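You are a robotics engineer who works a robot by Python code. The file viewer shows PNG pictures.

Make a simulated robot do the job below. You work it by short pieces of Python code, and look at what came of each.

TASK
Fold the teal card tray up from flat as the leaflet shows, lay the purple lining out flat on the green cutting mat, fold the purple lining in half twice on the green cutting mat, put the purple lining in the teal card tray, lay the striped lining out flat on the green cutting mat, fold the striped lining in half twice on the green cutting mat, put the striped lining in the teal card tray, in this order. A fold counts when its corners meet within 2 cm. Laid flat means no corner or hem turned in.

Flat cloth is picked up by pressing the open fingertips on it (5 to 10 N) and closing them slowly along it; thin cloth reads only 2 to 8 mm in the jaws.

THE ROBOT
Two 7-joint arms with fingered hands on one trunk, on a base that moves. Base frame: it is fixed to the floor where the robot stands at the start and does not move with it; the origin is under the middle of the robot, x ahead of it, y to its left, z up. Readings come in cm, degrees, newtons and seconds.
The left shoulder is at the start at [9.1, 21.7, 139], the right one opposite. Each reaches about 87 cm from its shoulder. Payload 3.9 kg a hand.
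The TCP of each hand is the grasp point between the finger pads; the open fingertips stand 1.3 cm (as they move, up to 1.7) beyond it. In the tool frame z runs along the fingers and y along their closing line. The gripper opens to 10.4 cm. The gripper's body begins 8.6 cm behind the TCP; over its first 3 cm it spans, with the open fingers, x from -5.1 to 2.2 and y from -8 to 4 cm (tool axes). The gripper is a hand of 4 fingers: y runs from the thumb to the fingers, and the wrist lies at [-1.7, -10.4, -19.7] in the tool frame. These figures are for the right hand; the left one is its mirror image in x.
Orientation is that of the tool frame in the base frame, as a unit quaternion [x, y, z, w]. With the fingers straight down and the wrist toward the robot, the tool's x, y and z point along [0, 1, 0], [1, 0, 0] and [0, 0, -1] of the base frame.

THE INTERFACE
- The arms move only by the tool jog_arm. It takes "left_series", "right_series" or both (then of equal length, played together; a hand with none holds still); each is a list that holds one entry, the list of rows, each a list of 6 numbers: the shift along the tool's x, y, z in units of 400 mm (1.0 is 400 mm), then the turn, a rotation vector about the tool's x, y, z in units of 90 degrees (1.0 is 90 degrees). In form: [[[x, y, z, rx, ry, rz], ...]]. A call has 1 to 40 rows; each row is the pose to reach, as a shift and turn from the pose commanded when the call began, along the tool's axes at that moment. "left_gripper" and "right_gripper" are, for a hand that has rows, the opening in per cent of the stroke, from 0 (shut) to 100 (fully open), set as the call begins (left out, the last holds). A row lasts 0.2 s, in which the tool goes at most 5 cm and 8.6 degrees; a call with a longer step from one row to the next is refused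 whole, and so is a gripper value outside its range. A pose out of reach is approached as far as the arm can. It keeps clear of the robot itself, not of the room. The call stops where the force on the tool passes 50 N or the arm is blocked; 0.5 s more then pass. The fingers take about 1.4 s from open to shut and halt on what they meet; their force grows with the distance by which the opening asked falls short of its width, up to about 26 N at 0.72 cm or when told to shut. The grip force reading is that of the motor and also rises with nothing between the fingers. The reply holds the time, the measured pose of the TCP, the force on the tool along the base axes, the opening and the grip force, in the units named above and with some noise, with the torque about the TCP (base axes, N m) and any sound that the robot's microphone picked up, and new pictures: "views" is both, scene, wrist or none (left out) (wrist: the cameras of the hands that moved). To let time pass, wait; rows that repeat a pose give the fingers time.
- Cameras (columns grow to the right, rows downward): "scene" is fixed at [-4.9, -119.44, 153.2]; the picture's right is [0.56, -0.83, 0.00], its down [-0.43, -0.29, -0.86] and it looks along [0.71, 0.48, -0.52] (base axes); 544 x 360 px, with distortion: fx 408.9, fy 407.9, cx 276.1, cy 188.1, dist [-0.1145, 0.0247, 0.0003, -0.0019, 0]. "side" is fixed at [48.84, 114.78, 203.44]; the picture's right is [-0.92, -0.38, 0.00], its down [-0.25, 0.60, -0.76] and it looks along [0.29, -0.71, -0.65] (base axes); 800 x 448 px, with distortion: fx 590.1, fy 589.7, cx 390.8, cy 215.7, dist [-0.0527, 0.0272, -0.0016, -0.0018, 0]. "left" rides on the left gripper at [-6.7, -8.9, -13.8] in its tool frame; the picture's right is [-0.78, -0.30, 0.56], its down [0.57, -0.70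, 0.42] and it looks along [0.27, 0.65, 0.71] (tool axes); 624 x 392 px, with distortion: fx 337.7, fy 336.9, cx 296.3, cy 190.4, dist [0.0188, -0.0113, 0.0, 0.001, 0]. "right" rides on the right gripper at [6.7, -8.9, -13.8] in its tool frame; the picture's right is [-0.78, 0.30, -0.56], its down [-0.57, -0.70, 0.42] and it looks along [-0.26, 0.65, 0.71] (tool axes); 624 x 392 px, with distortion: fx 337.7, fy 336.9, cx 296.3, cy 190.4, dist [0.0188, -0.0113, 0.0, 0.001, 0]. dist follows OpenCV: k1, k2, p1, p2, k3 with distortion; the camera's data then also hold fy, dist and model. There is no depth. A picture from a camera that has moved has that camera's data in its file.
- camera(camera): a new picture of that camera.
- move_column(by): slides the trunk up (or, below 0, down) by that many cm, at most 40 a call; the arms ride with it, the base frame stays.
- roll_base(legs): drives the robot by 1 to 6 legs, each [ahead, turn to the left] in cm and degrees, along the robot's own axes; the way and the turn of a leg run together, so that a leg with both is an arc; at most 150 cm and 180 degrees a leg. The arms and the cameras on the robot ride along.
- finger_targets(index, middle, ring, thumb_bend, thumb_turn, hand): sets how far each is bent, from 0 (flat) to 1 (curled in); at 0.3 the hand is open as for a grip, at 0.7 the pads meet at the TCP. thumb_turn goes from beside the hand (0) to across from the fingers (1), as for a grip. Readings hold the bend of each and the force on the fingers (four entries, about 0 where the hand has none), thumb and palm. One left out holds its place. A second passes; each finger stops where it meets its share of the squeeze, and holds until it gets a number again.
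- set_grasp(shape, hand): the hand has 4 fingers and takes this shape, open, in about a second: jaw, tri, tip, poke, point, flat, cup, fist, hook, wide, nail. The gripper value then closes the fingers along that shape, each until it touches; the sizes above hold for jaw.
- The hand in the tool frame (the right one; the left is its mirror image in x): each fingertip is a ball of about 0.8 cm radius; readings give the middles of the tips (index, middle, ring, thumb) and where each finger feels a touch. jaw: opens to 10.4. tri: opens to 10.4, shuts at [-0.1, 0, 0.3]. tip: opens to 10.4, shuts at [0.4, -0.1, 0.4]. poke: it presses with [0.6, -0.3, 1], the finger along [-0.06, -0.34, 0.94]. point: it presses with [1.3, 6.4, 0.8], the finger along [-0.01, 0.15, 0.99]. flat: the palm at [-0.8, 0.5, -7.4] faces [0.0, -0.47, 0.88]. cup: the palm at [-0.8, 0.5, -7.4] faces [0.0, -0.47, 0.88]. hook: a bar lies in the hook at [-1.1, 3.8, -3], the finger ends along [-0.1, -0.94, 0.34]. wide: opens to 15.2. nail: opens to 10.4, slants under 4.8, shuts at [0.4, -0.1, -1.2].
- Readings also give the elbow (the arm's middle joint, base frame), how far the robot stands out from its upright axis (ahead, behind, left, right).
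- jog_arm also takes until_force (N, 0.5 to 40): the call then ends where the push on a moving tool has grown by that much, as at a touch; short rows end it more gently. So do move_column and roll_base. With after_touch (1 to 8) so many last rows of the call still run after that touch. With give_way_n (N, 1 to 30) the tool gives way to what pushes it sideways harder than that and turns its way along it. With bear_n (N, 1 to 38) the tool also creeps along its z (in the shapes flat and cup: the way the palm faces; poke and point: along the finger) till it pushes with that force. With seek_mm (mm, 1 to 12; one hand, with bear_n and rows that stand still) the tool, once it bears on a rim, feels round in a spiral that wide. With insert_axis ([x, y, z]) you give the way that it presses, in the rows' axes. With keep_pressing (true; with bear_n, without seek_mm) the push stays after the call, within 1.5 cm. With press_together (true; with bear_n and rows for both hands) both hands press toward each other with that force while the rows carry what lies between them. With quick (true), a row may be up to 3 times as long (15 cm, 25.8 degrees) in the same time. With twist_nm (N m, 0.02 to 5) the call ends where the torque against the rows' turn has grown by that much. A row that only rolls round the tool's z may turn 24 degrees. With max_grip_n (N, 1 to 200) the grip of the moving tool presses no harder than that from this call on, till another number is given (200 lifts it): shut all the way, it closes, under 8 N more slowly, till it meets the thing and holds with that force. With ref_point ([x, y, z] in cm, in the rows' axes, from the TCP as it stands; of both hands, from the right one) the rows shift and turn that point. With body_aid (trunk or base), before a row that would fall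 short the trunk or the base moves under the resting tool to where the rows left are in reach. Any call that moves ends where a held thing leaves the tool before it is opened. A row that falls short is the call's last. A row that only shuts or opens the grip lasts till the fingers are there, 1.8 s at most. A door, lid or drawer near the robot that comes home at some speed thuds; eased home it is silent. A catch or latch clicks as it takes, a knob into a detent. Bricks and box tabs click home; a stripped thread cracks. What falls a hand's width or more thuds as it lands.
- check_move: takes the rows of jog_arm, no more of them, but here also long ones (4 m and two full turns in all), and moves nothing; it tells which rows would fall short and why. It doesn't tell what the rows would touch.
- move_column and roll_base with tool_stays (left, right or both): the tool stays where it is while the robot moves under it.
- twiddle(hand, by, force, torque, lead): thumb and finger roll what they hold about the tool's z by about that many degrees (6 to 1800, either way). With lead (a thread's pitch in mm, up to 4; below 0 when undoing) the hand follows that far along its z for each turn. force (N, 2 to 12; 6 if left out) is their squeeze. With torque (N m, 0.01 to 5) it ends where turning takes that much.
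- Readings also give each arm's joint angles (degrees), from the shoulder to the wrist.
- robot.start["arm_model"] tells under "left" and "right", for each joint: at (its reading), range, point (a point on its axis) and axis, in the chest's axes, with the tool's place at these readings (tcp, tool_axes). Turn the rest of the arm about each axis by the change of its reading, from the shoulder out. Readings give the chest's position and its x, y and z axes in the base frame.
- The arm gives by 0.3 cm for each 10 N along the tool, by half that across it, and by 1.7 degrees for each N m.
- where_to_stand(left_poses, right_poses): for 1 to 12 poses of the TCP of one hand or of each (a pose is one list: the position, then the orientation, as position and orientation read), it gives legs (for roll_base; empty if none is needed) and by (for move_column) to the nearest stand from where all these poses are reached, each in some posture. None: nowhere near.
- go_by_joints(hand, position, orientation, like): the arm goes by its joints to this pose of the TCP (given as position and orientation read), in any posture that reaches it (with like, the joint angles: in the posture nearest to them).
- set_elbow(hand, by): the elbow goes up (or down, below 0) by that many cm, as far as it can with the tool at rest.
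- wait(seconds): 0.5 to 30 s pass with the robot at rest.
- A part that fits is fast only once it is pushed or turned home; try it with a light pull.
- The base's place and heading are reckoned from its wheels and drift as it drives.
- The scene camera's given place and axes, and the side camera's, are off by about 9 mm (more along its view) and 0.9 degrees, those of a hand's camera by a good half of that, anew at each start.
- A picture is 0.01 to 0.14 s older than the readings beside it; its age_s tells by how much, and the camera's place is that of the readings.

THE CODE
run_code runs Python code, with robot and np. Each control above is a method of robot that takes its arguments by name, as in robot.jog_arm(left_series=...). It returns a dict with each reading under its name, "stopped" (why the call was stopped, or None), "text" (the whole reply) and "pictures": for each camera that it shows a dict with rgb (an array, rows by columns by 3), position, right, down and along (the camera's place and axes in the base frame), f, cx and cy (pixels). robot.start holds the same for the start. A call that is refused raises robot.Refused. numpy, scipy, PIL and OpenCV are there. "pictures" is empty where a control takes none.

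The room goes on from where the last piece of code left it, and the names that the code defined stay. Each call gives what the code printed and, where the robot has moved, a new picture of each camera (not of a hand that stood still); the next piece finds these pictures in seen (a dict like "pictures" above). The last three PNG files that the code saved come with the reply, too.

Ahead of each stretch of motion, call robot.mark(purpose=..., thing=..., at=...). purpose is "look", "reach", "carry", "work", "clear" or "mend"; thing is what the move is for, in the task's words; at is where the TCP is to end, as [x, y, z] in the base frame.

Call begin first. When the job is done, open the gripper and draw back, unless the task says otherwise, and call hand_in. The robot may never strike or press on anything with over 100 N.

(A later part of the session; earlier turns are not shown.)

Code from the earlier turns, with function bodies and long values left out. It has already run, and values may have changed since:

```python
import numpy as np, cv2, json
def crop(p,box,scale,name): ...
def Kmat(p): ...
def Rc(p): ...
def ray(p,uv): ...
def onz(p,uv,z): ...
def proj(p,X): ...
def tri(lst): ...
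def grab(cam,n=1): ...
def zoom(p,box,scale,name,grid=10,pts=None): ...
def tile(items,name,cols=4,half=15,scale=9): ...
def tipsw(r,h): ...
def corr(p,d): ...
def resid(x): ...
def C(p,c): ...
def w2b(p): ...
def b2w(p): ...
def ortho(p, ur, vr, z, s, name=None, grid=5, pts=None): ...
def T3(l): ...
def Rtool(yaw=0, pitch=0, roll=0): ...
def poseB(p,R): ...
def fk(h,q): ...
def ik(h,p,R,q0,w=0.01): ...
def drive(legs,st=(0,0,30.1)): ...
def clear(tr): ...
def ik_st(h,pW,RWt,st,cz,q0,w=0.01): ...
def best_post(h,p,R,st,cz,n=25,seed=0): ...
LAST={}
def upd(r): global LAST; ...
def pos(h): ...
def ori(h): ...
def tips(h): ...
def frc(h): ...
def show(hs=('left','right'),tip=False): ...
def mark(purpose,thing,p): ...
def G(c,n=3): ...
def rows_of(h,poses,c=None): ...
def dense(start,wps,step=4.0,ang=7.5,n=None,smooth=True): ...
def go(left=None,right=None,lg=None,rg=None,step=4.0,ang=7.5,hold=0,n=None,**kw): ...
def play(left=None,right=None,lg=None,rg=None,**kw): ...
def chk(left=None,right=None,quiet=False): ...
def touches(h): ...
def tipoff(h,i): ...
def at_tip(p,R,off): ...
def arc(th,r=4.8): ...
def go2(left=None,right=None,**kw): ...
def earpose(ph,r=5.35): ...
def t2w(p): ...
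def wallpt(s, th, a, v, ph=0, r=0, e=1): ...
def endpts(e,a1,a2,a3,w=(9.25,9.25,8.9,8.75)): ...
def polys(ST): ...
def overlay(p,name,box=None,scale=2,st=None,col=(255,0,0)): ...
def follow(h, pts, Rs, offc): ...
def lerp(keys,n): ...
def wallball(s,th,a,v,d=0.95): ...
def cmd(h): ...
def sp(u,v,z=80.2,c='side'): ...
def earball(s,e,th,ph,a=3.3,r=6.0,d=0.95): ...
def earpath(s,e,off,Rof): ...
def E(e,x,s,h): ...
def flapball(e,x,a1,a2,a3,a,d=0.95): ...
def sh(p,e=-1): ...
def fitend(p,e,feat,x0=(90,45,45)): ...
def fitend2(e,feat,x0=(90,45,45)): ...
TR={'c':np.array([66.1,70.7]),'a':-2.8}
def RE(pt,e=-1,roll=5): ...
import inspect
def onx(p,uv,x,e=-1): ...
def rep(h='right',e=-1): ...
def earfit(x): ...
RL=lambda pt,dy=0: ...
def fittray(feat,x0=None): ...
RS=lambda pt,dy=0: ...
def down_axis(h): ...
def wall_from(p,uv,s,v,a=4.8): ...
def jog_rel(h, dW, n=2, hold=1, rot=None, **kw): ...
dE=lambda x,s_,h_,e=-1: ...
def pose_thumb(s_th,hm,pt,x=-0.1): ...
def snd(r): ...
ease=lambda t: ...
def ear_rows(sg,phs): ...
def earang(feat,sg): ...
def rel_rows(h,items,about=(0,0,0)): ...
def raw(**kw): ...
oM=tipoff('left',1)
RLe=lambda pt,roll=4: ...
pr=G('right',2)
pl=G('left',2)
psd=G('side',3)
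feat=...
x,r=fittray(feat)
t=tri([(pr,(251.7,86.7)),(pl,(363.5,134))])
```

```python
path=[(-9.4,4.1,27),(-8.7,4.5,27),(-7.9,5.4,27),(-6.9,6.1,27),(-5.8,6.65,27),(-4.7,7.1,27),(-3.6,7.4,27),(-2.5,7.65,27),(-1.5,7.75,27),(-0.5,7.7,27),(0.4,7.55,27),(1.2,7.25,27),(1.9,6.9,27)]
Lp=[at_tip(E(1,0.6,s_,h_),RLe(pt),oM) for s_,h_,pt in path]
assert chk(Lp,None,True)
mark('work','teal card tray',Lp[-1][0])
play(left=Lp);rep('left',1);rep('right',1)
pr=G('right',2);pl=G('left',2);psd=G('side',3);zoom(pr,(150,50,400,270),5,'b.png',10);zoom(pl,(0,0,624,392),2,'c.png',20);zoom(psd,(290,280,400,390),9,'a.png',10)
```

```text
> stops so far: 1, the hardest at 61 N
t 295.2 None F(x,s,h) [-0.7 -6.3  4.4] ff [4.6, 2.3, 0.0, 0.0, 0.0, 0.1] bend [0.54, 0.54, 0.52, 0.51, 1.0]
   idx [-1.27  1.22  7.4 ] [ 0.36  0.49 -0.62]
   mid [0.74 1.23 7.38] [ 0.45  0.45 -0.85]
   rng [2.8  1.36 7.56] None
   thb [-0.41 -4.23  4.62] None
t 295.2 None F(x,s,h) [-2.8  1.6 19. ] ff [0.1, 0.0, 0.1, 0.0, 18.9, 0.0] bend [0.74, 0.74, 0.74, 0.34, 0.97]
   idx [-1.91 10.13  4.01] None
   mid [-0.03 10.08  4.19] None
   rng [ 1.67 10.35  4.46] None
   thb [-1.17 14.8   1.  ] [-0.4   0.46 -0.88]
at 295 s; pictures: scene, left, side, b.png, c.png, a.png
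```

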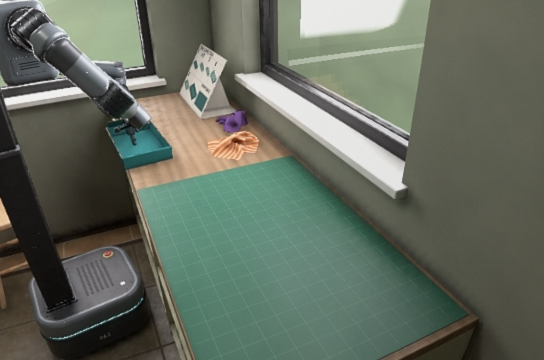

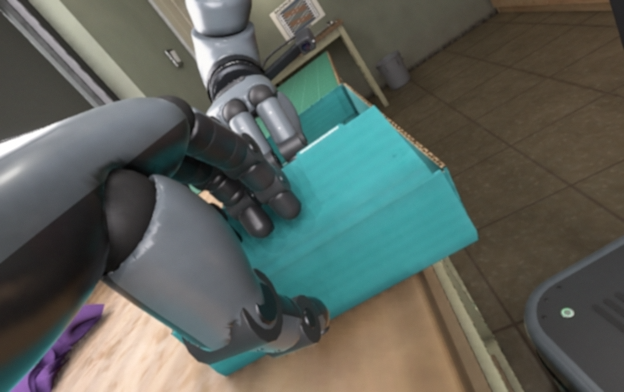

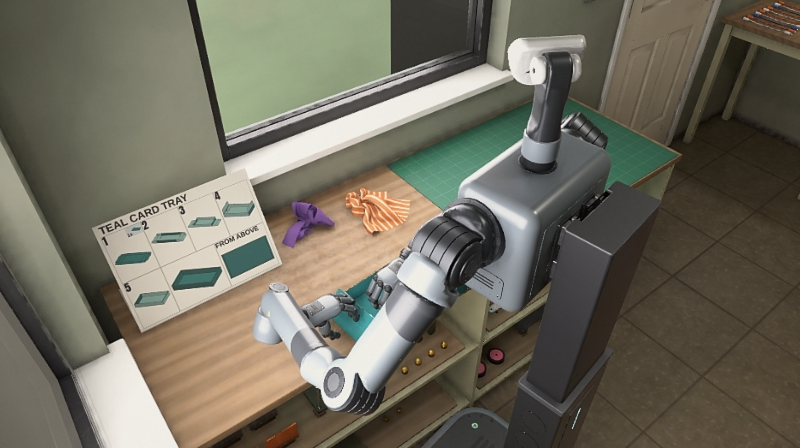

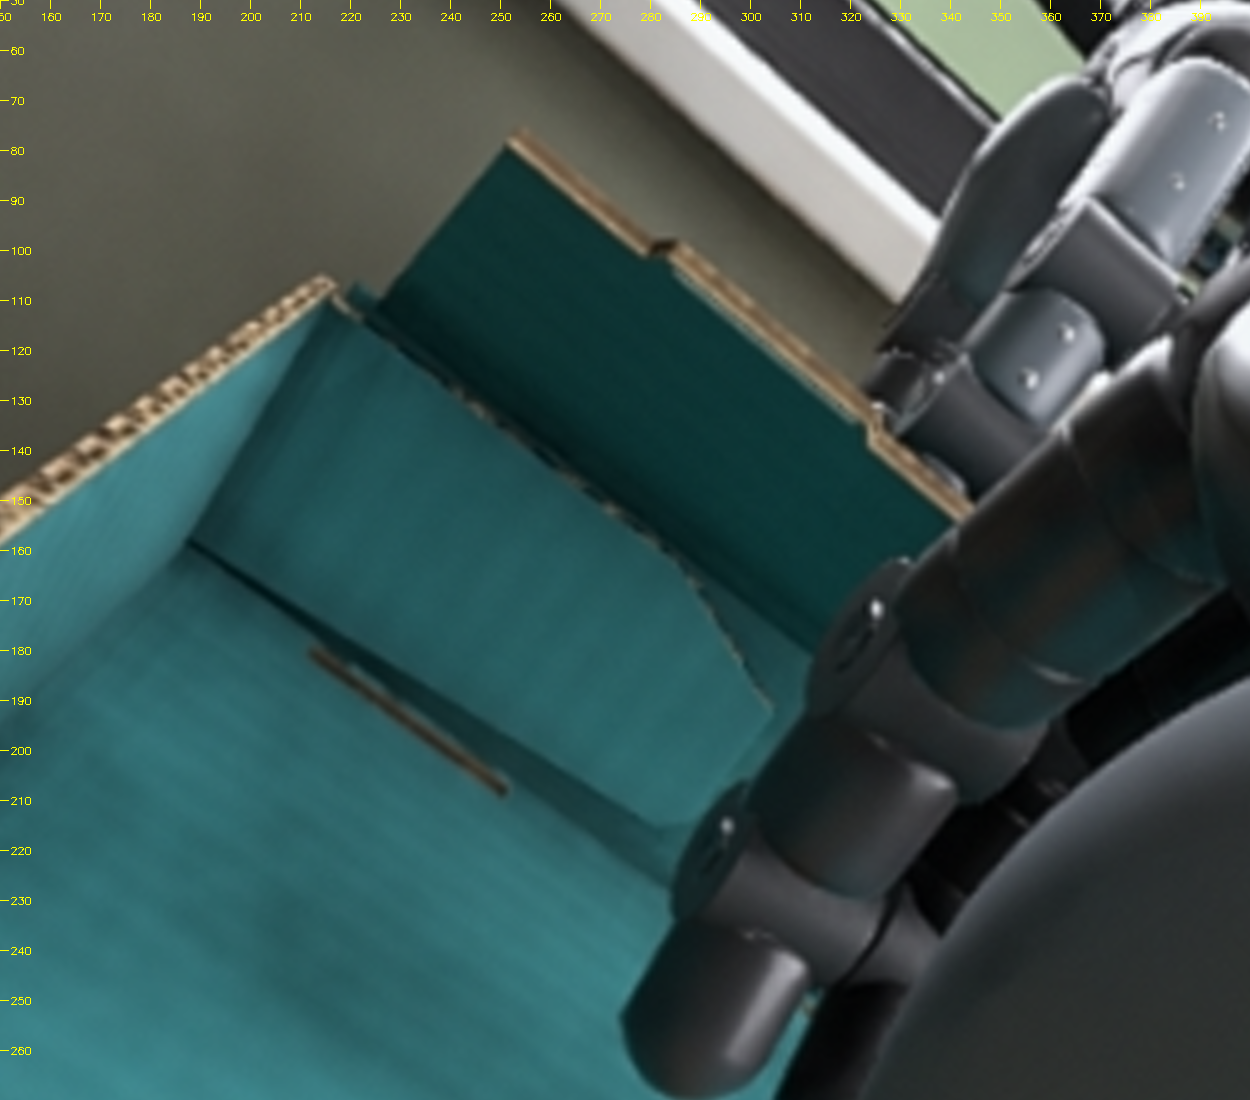

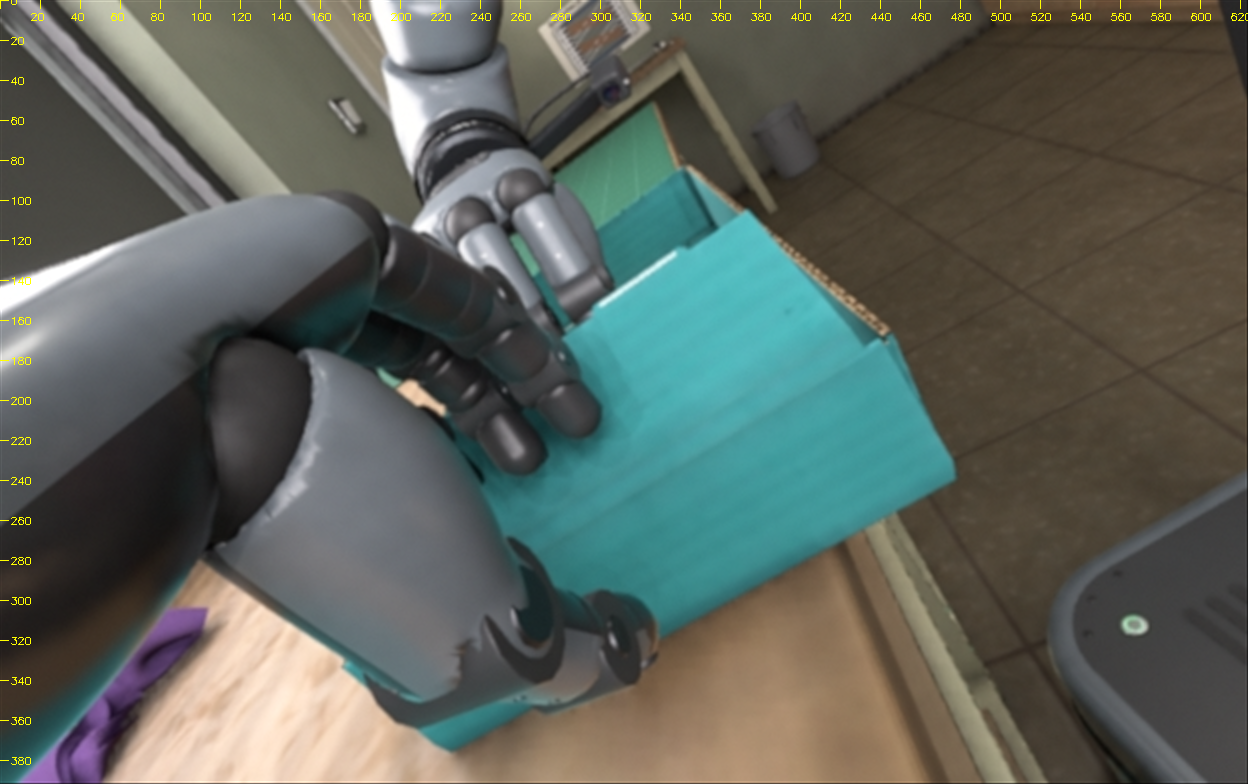

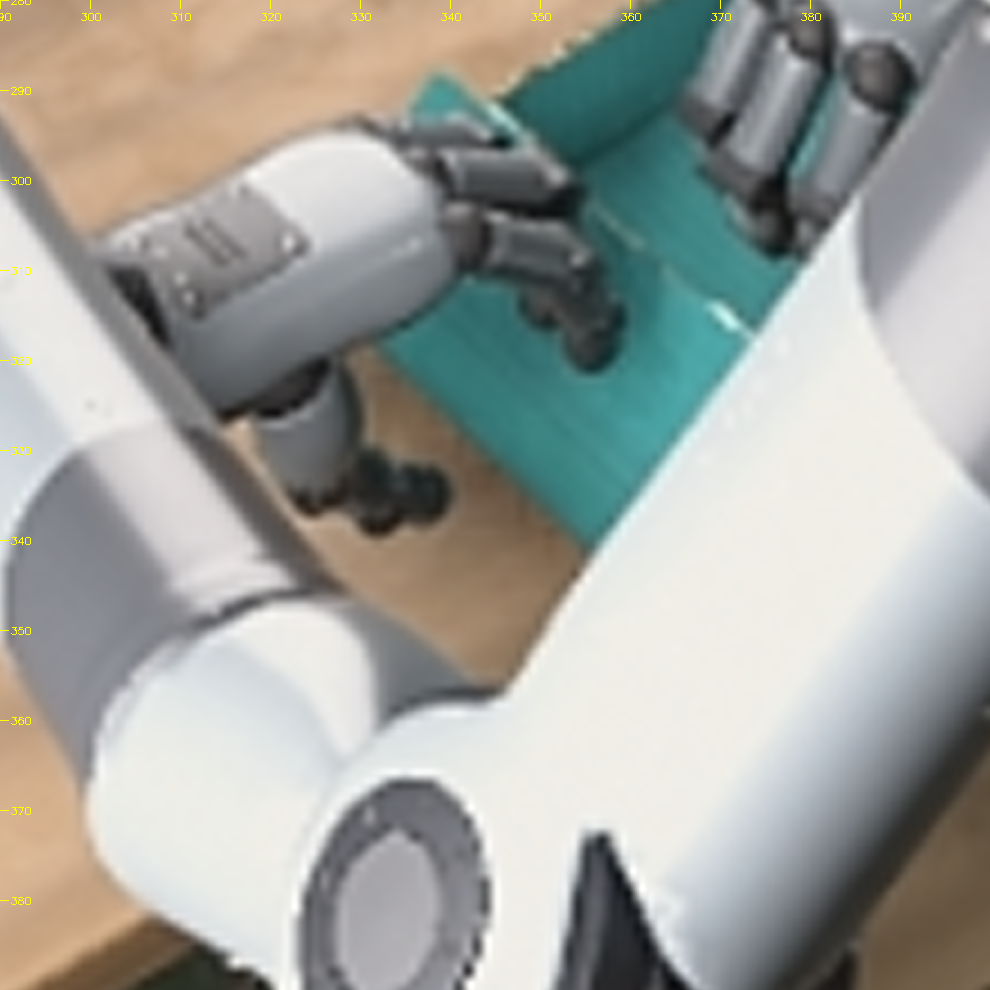

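```python
_cmd0=cmd;CMD={}
def cmd(h):
    return CMD[h] if CMD.get(h) is not None else _cmd0(h)
def playc(left=None,right=None,**kw):
    r=play(left,right,**kw)
    for h,ps in (('left',left),('right',right)):
        if ps: CMD[h]=ps[-1] if (r['stopped'] is None and 'bear_n' not in kw and np.linalg.norm(frc(h))>2.5) else None
    return r
CMD['left']=Lp[-1]
path=[(2.6,6.3,26),(3.2,5.3,19),(3.55,4.2,12),(3.7,3.0,5)]
Lw=[at_tip(E(1,0.6,s_,h_),RLe(pt),oM) for s_,h_,pt in path]
Lp=dense(cmd('left'),Lw,0.5,3.5);print(len(Lp));assert chk(Lw,None,True)
mark('work','teal card tray',Lp[-1][0])
playc(left=Lp,until_force=13);rep('left',1);rep('right',1)
pr=G('right',2);pl=G('left',2);psd=G('side',3);zoom(pr,(150,50,400,270),5,'b.png',10);zoom(pl,(0,0,624,392),2,'c.png',20);zoom(psd,(290,280,400,390),9,'a.png',10)
```

```text
8
  > stops so far: 1, the hardest at 61 N
t 297.4 None F(x,s,h) [0.7 2.1 5. ] ff [0.0, 4.6, 0.0, 0.1, 0.1, 0.1] bend [0.52, 0.5, 0.52, 0.51, 1.0]
   idx [-1.32  3.89  3.68] None
   mid [0.8  4.05 3.41] [ 0.48 -0.07 -0.82]
   rng [2.9  3.81 3.72] None
   thb [-0.3  -2.48  3.05] None
t 297.4 None F(x,s,h) [-1.   1.6 18.4] ff [0.1, 0.0, 0.1, 0.0, 18.2, 0.1] bend [0.74, 0.74, 0.74, 0.34, 0.97]
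   idx [-1.89 10.2   4.02] None
   mid [-1.000e-02  1.015e+01  4.200e+00] None
   rng [ 1.7  10.41  4.45] None
   thb [-1.23 14.73  1.07] [-0.32  0.56 -0.94]
at 297 s; pictures: scene, left, side, b.png, c.png, a.png
```

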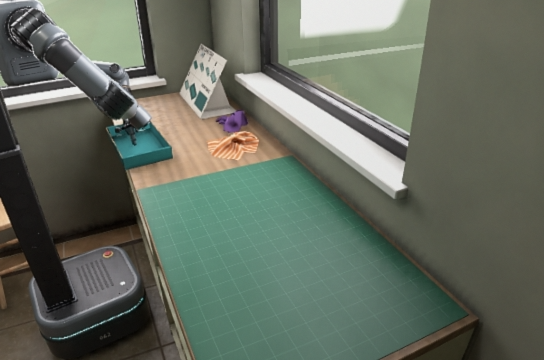

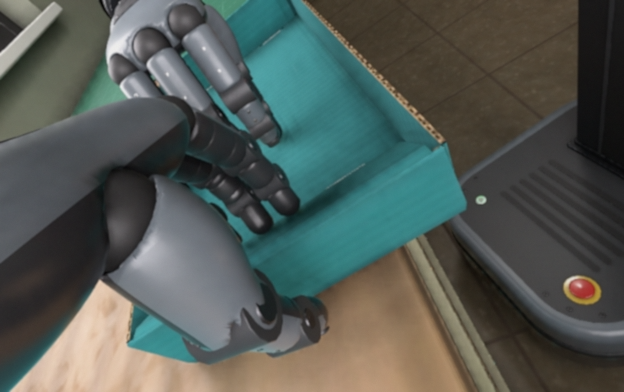

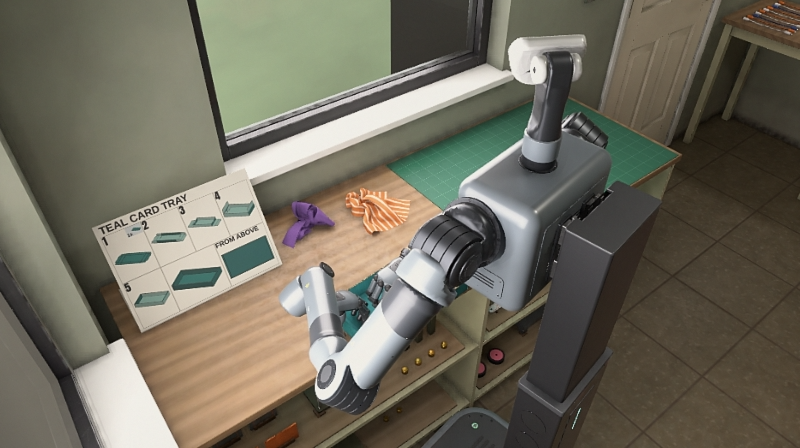

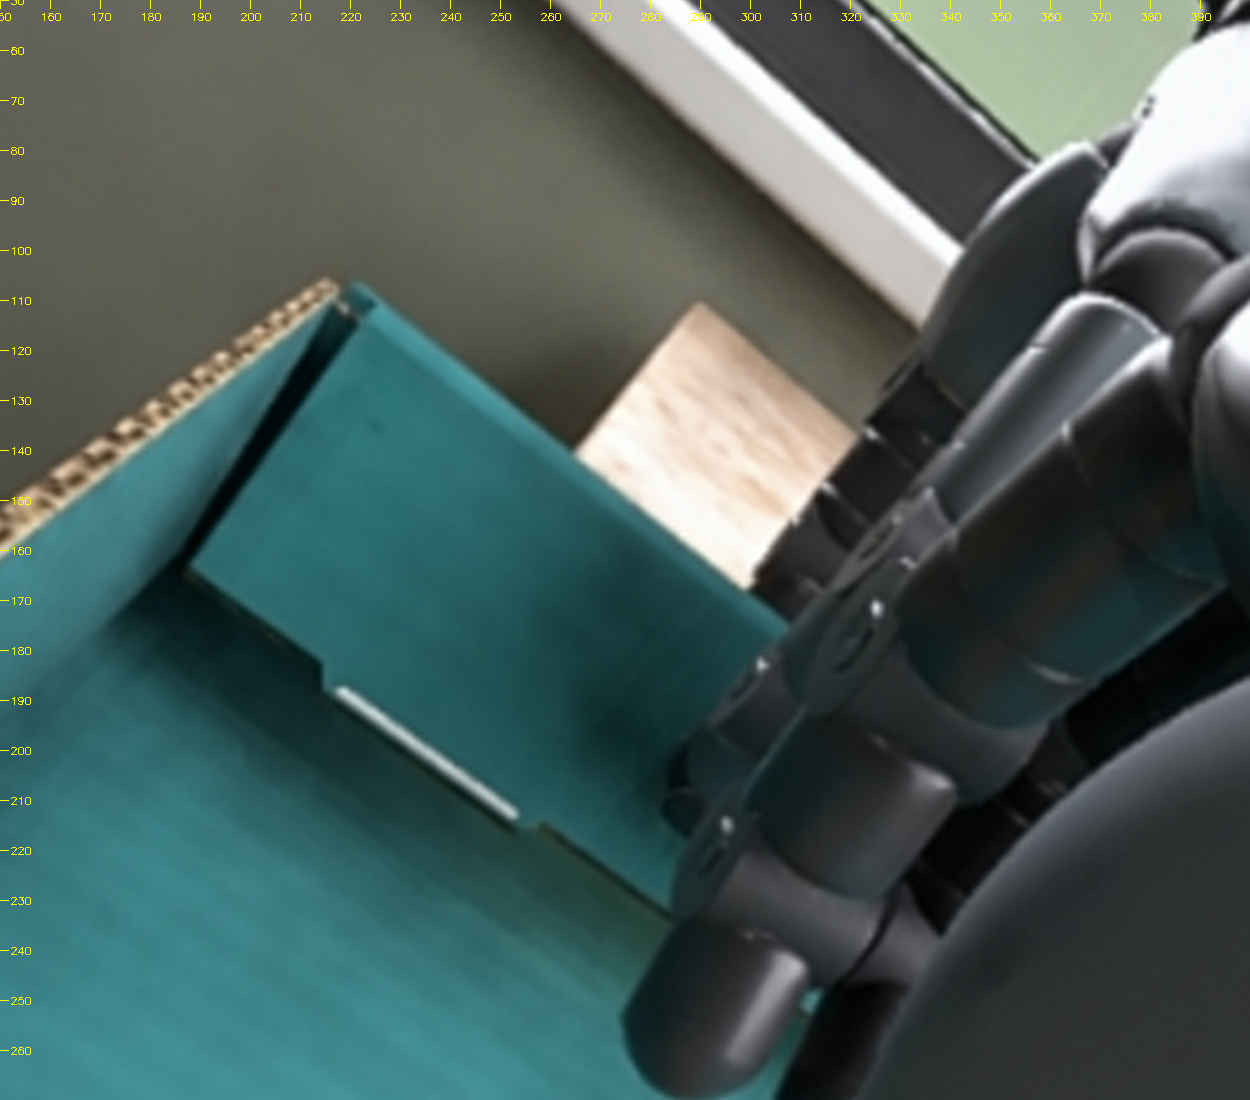

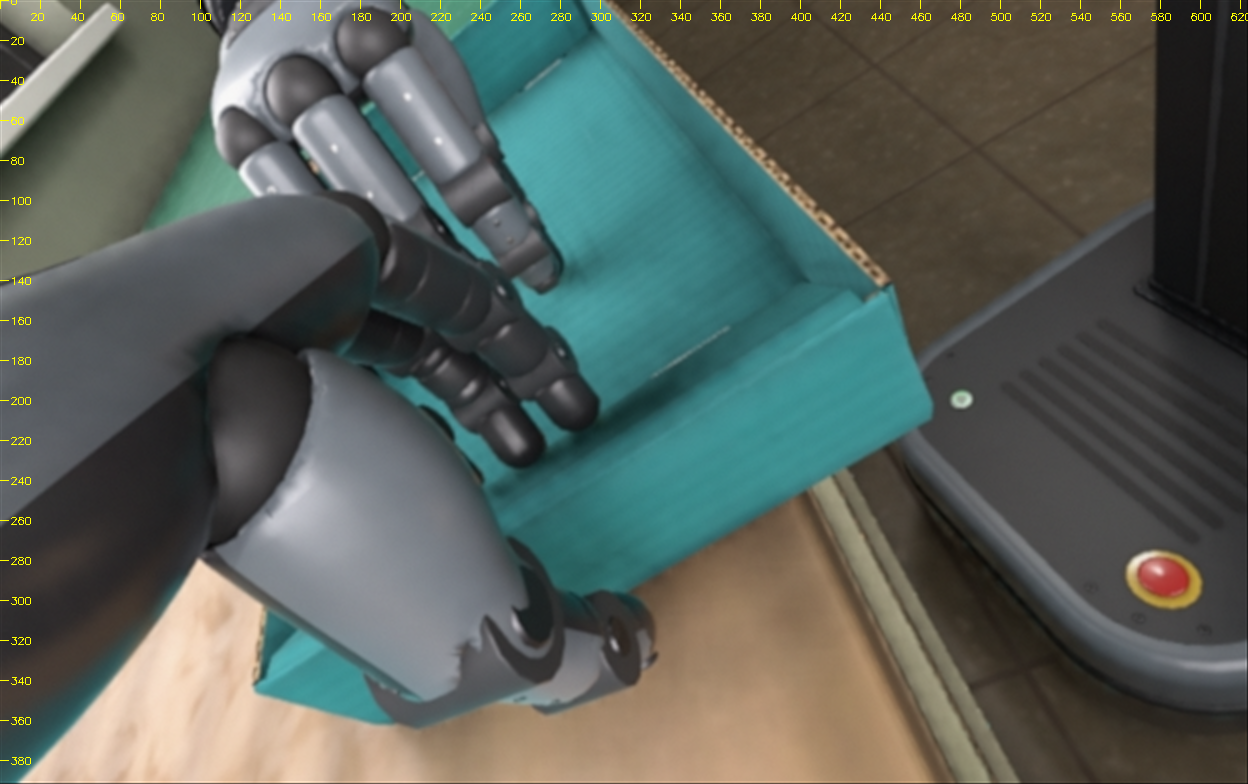

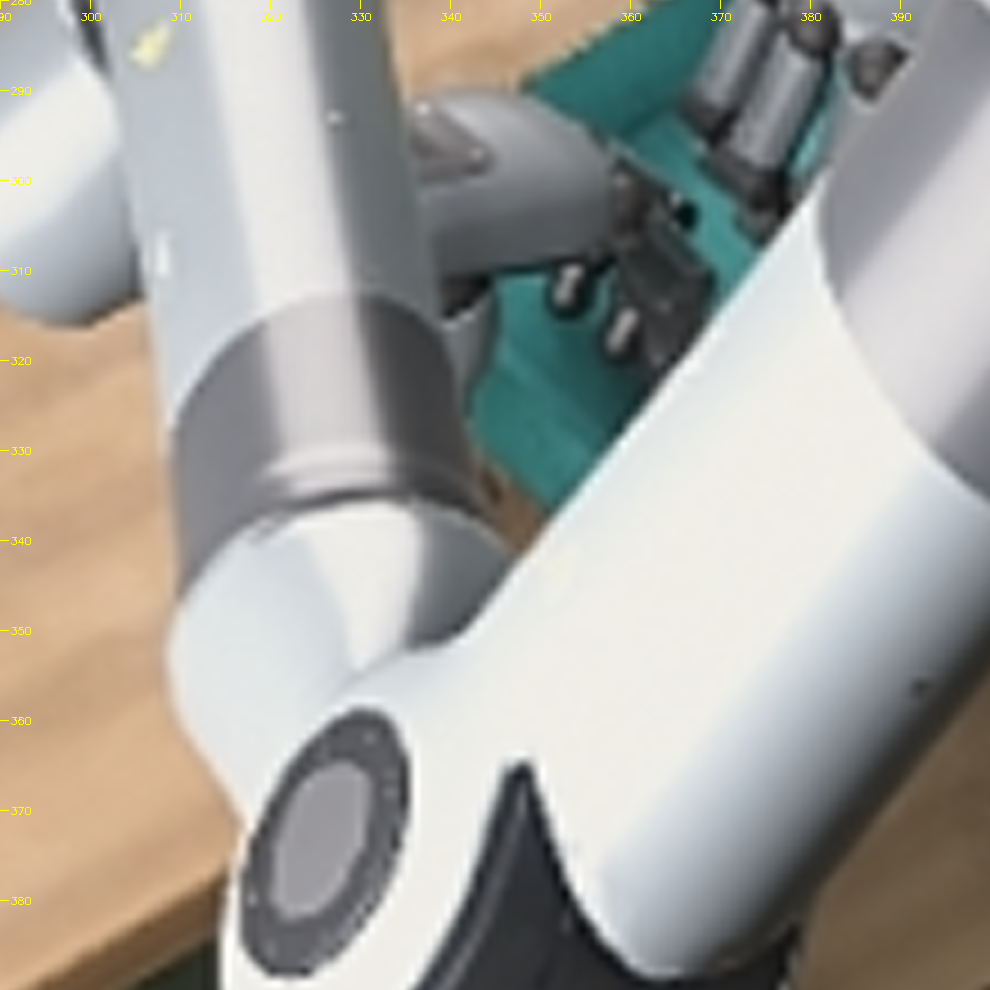

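```python
c0=sh(cmd('left')[0],1);print(c0,sh(pos('left'),1))
x0=c0[0]
Lp=[(E(1,x0,s_,h_),RLe(3)) for s_,h_ in ((0.6,2.7),(0.65,2.55),(0.65,2.55),(0.65,2.55),(0.6,2.7),(0.45,2.9),(0.3,3.1),(0.2,3.2),(0.15,3.25),(0.15,3.25),(0.15,3.25))]
playc(left=Lp,lg=0,max_grip_n=200);rep('left',1);rep('right',1);print(LAST['left_opening'],LAST['left_grip_force'])
pr=G('right',2);pl=G('left',2);zoom(pr,(150,50,400,270),5,'b.png',10);zoom(pl,(0,0,624,392),2,'c.png',20)
```

```text
[-0.46  0.48  3.18] [-0.28  0.71  3.69]
  > stops so far: 1, the hardest at 61 N
t 300.1 None F(x,s,h) [-0.7  1.5  3.2] ff [1.2, 1.4, 1.0, 0.1, 0.1, 0.1] bend [0.5, 0.49, 0.51, 0.66, 1.0]
   idx [-1.4   3.58  3.5 ] [ 0.03 -0.4  -0.43]
   mid [0.64 3.86 3.44] [ 0.33 -0.06 -0.96]
   rng [2.83 3.53 3.57] [ 0.18 -0.18 -0.6 ]
   thb [-0.47 -1.04  3.25] None
t 300.1 None F(x,s,h) [-1.7  2.7 18.3] ff [0.0, 0.1, 0.1, 0.1, 18.0, 0.0] bend [0.74, 0.74, 0.74, 0.34, 0.97]
   idx [-1.88 10.2   4.02] None
   mid [-0.   10.15  4.2 ] None
   rng [ 1.7  10.42  4.46] None
   thb [-1.23 14.73  1.07] [-0.39  0.64 -0.93]
3.36 0.0
at 300 s; pictures: scene, left, side, b.png, c.png
```

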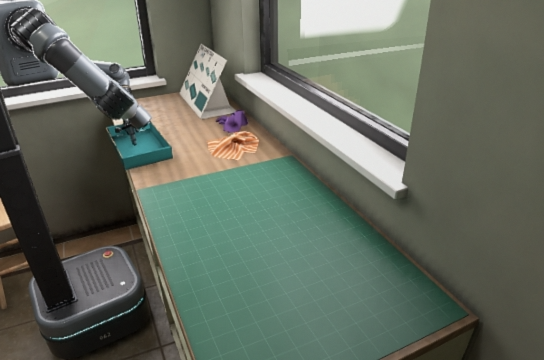

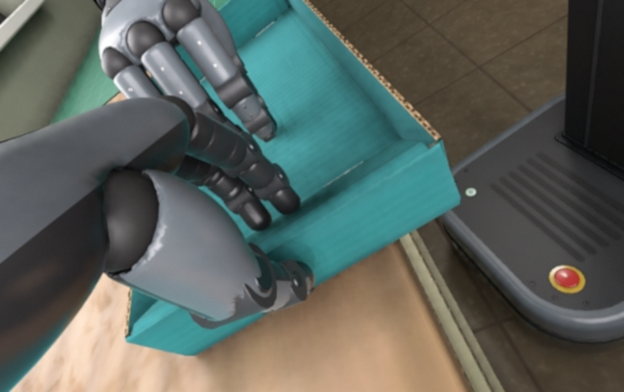

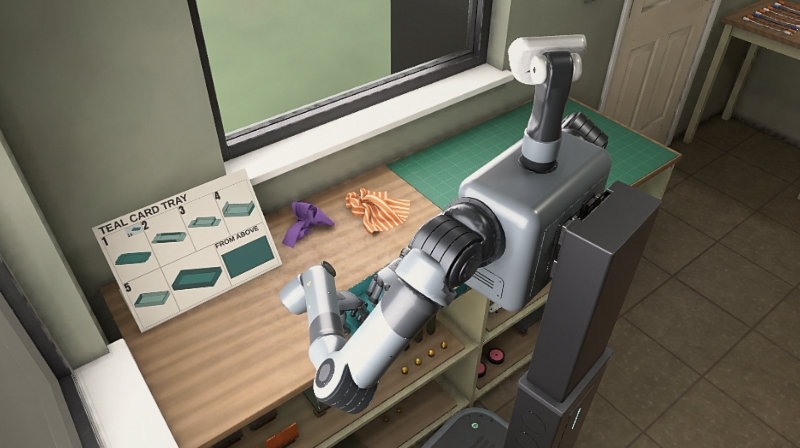

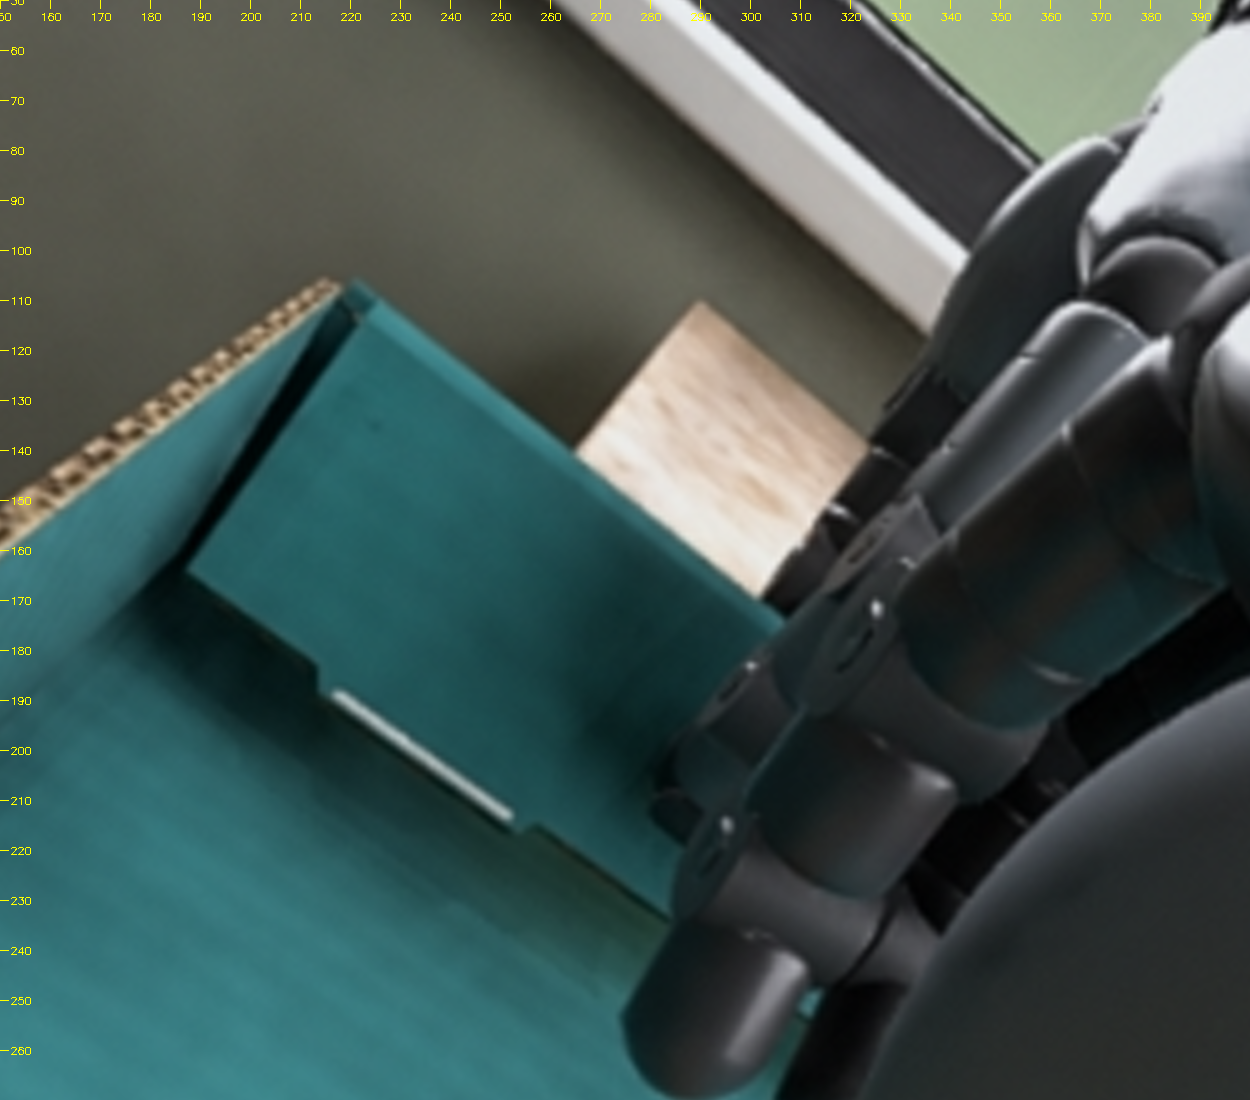

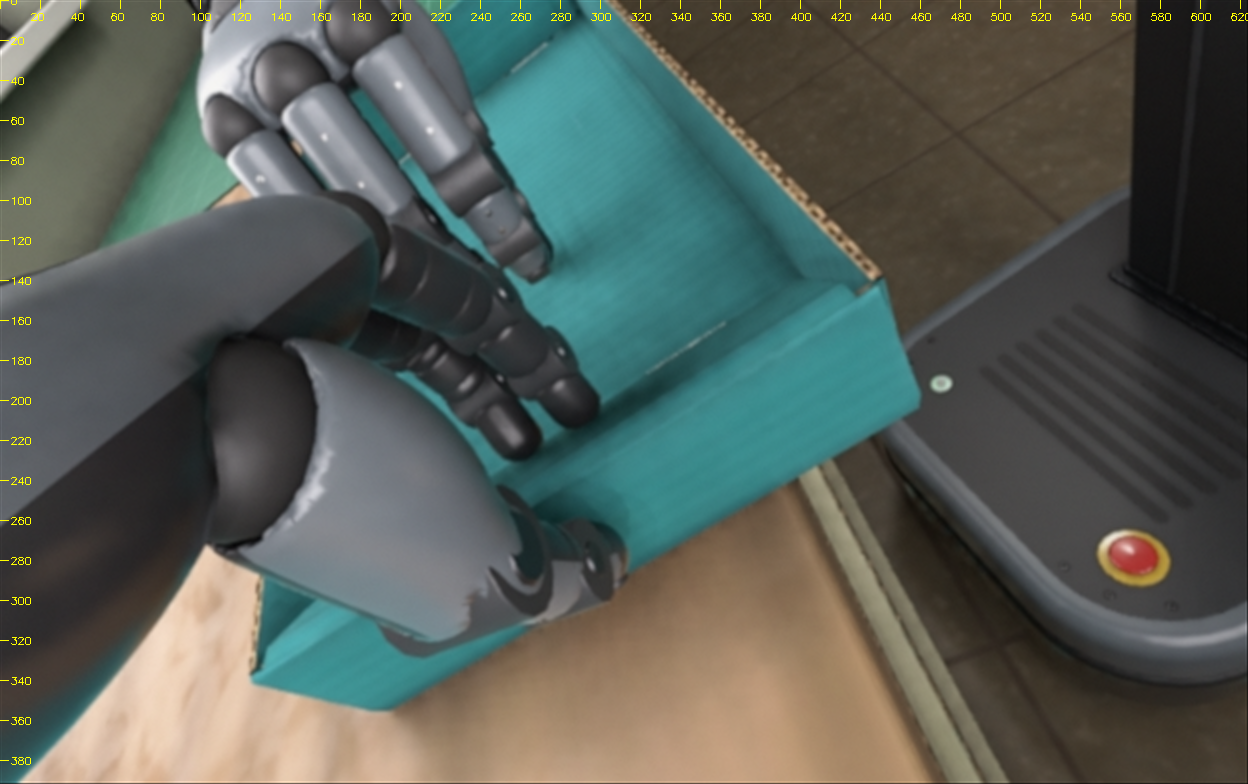

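```python
Lp=[(E(1,x0,s_,h_),RLe(3)) for s_,h_ in ((0.4,2.7),(0.55,2.5),(0.55,2.5),(0.55,2.5),(0.55,2.5),(0.5,2.6),(0.4,2.8),(0.3,3.0),(0.3,3.0),(0.3,3.0))]
playc(left=Lp,lg=0);rep('left',1);rep('right',1);print(LAST['left_opening'],LAST['left_grip_force'])
pr=G('right',2);pl=G('left',2);zoom(pr,(150,50,400,270),5,'b.png',10);zoom(pl,(0,0,624,392),2,'c.png',20)
```

```text
> stops so far: 1, the hardest at 61 N
t 302.9 None F(x,s,h) [ 0.5 -5.2  0.3] ff [4.7, 0.9, 1.2, 0.1, 12.9, 0.1] bend [0.56, 0.54, 0.55, 0.71, 1.0]
   idx [-1.3   2.83  3.07] [-0.01 -0.4  -0.33]
   mid [0.67 3.07 2.81] [ 0.01 -0.56 -0.27]
   rng [2.82 2.94 3.01] [-0.04 -0.6  -0.2 ]
   thb [-0.3  -0.46  2.85] [0.06 0.6  0.05]
t 302.9 None F(x,s,h) [-2.2  2.4 19. ] ff [0.0, 0.1, 0.0, 0.0, 18.9, 0.0] bend [0.74, 0.74, 0.74, 0.34, 0.97]
   idx [-1.78 10.23  4.02] None
   mid [ 0.09 10.18  4.2 ] None
   rng [ 1.8  10.45  4.46] None
   thb [-1.2  14.92  0.98] [-0.28  0.39 -0.83]
2.46 20.6
at 303 s; pictures: scene, left, side, b.png, c.png
```

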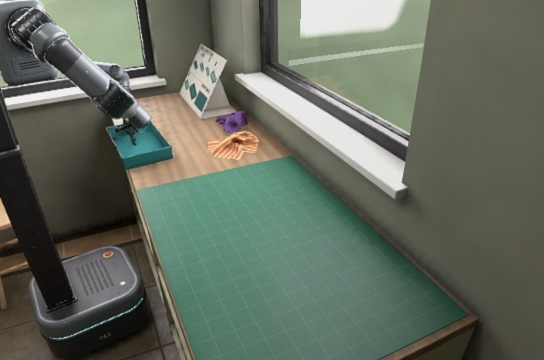

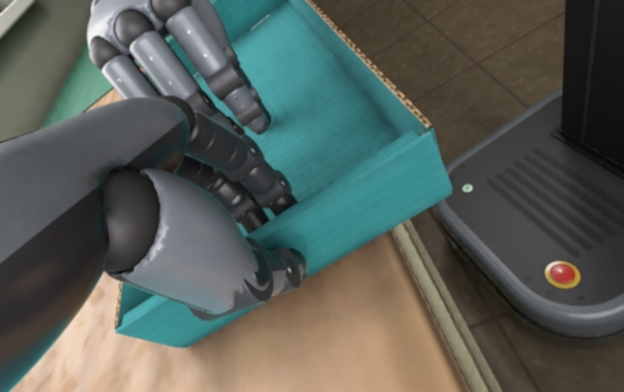

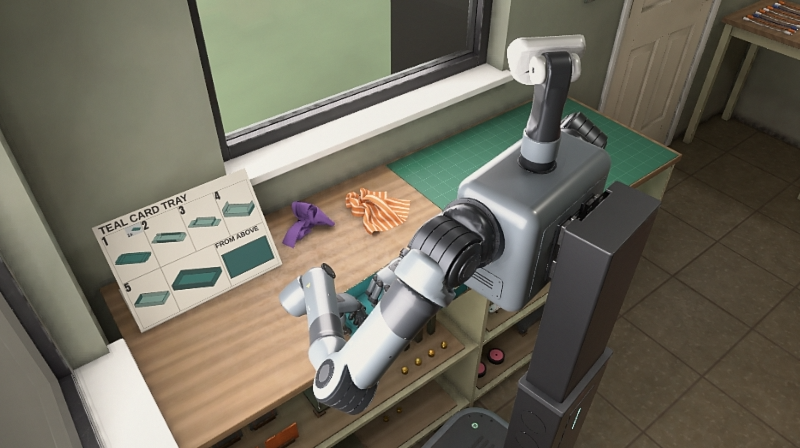

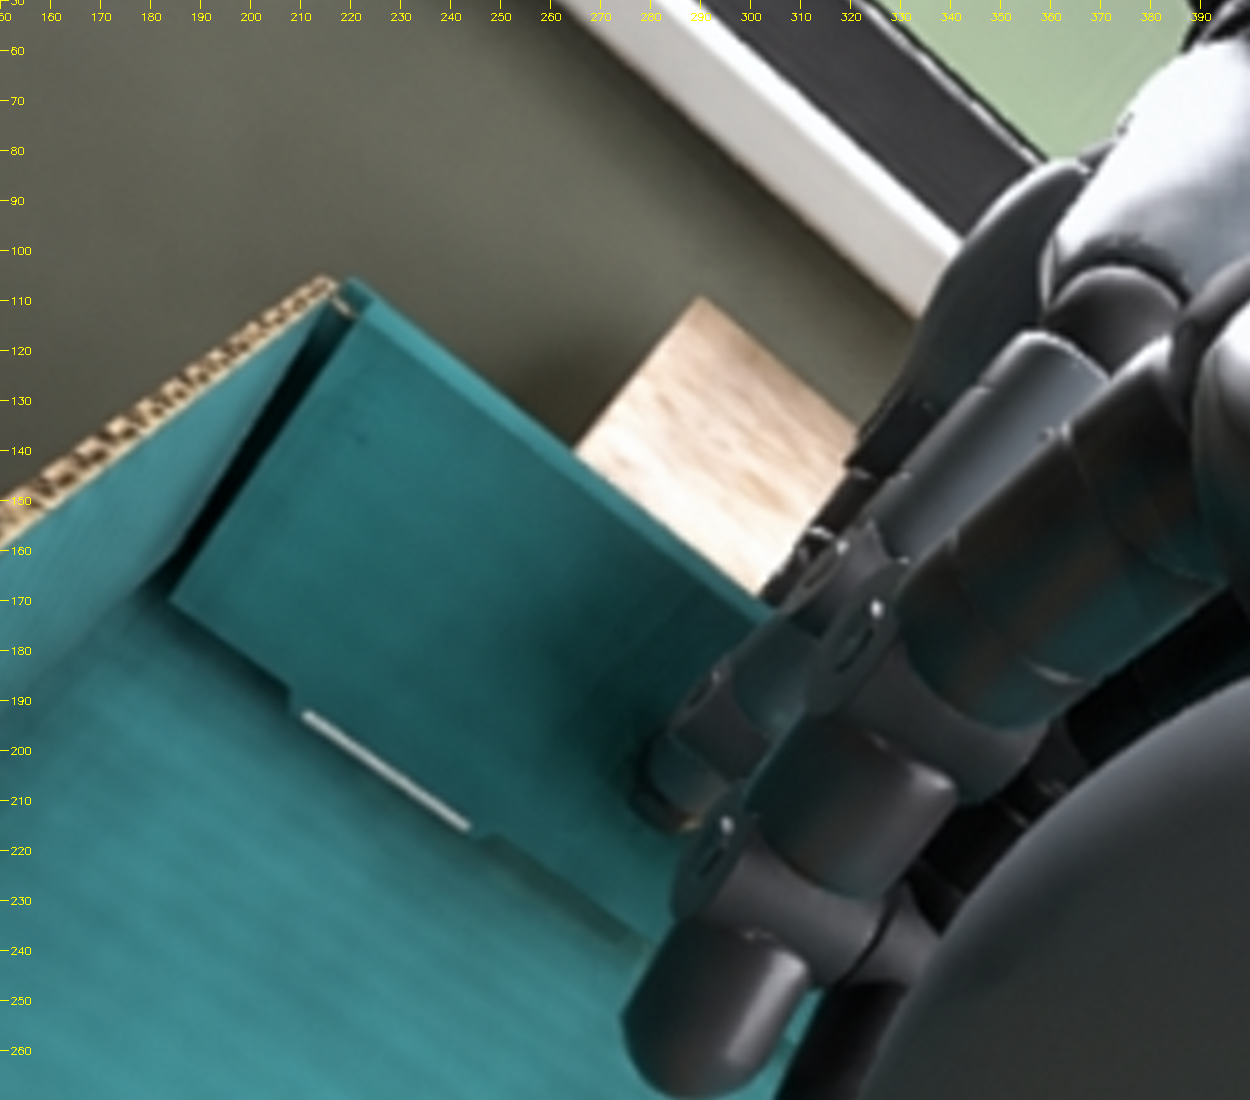

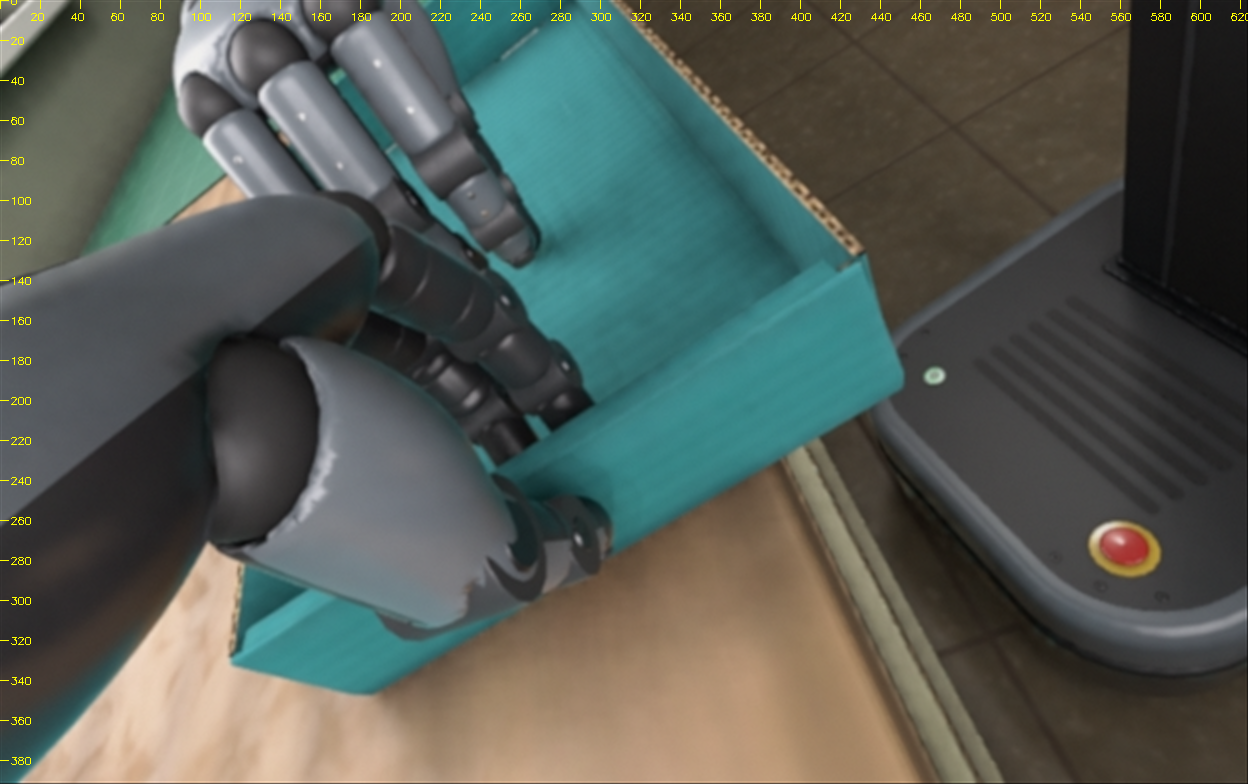

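```python
Lp=[(E(1,x0,s_,h_),RLe(3)) for s_,h_ in ((0.05,2.9),(-0.2,2.9),(-0.4,2.95),(-0.55,3.05),(-0.65,3.15),(-0.7,3.2),(-0.7,3.2),(-0.7,3.2),(-0.7,3.2))]
playc(left=Lp);rep('left',1);rep('right',1);print(LAST['left_opening'],LAST['left_grip_force'])
pr=G('right',2);pl=G('left',2);zoom(pr,(150,50,400,270),5,'b.png',10);zoom(pl,(0,0,624,392),2,'c.png',20)
```

```text
> stops so far: 1, the hardest at 61 N
t 305.1 None F(x,s,h) [ 0.8  1.6 -3.3] ff [10.3, 4.3, 2.0, 0.1, 16.9, 0.0] bend [0.57, 0.56, 0.56, 0.74, 1.0]
   idx [-1.32  1.9   2.86] [ 0.06 -0.52  0.  ]
   mid [0.78 1.98 2.83] [-0.07 -0.63 -0.25]
   rng [2.77 1.83 3.  ] [ 0.01 -0.51 -0.19]
   thb [-0.34 -1.06  2.97] [ 0.02  0.71 -0.03]
t 305.1 None F(x,s,h) [-1.5  0.7 17. ] ff [0.0, 0.0, 0.1, 0.0, 17.4, 0.1] bend [0.74, 0.74, 0.74, 0.35, 0.97]
   idx [-1.65 10.14  4.16] None
   mid [ 0.22 10.09  4.34] None
   rng [ 1.93 10.35  4.59] None
   thb [-0.9  14.51  1.35] [-0.42  0.56 -1.15]
1.86 25.9
at 305 s; pictures: scene, left, side, b.png, c.png
```

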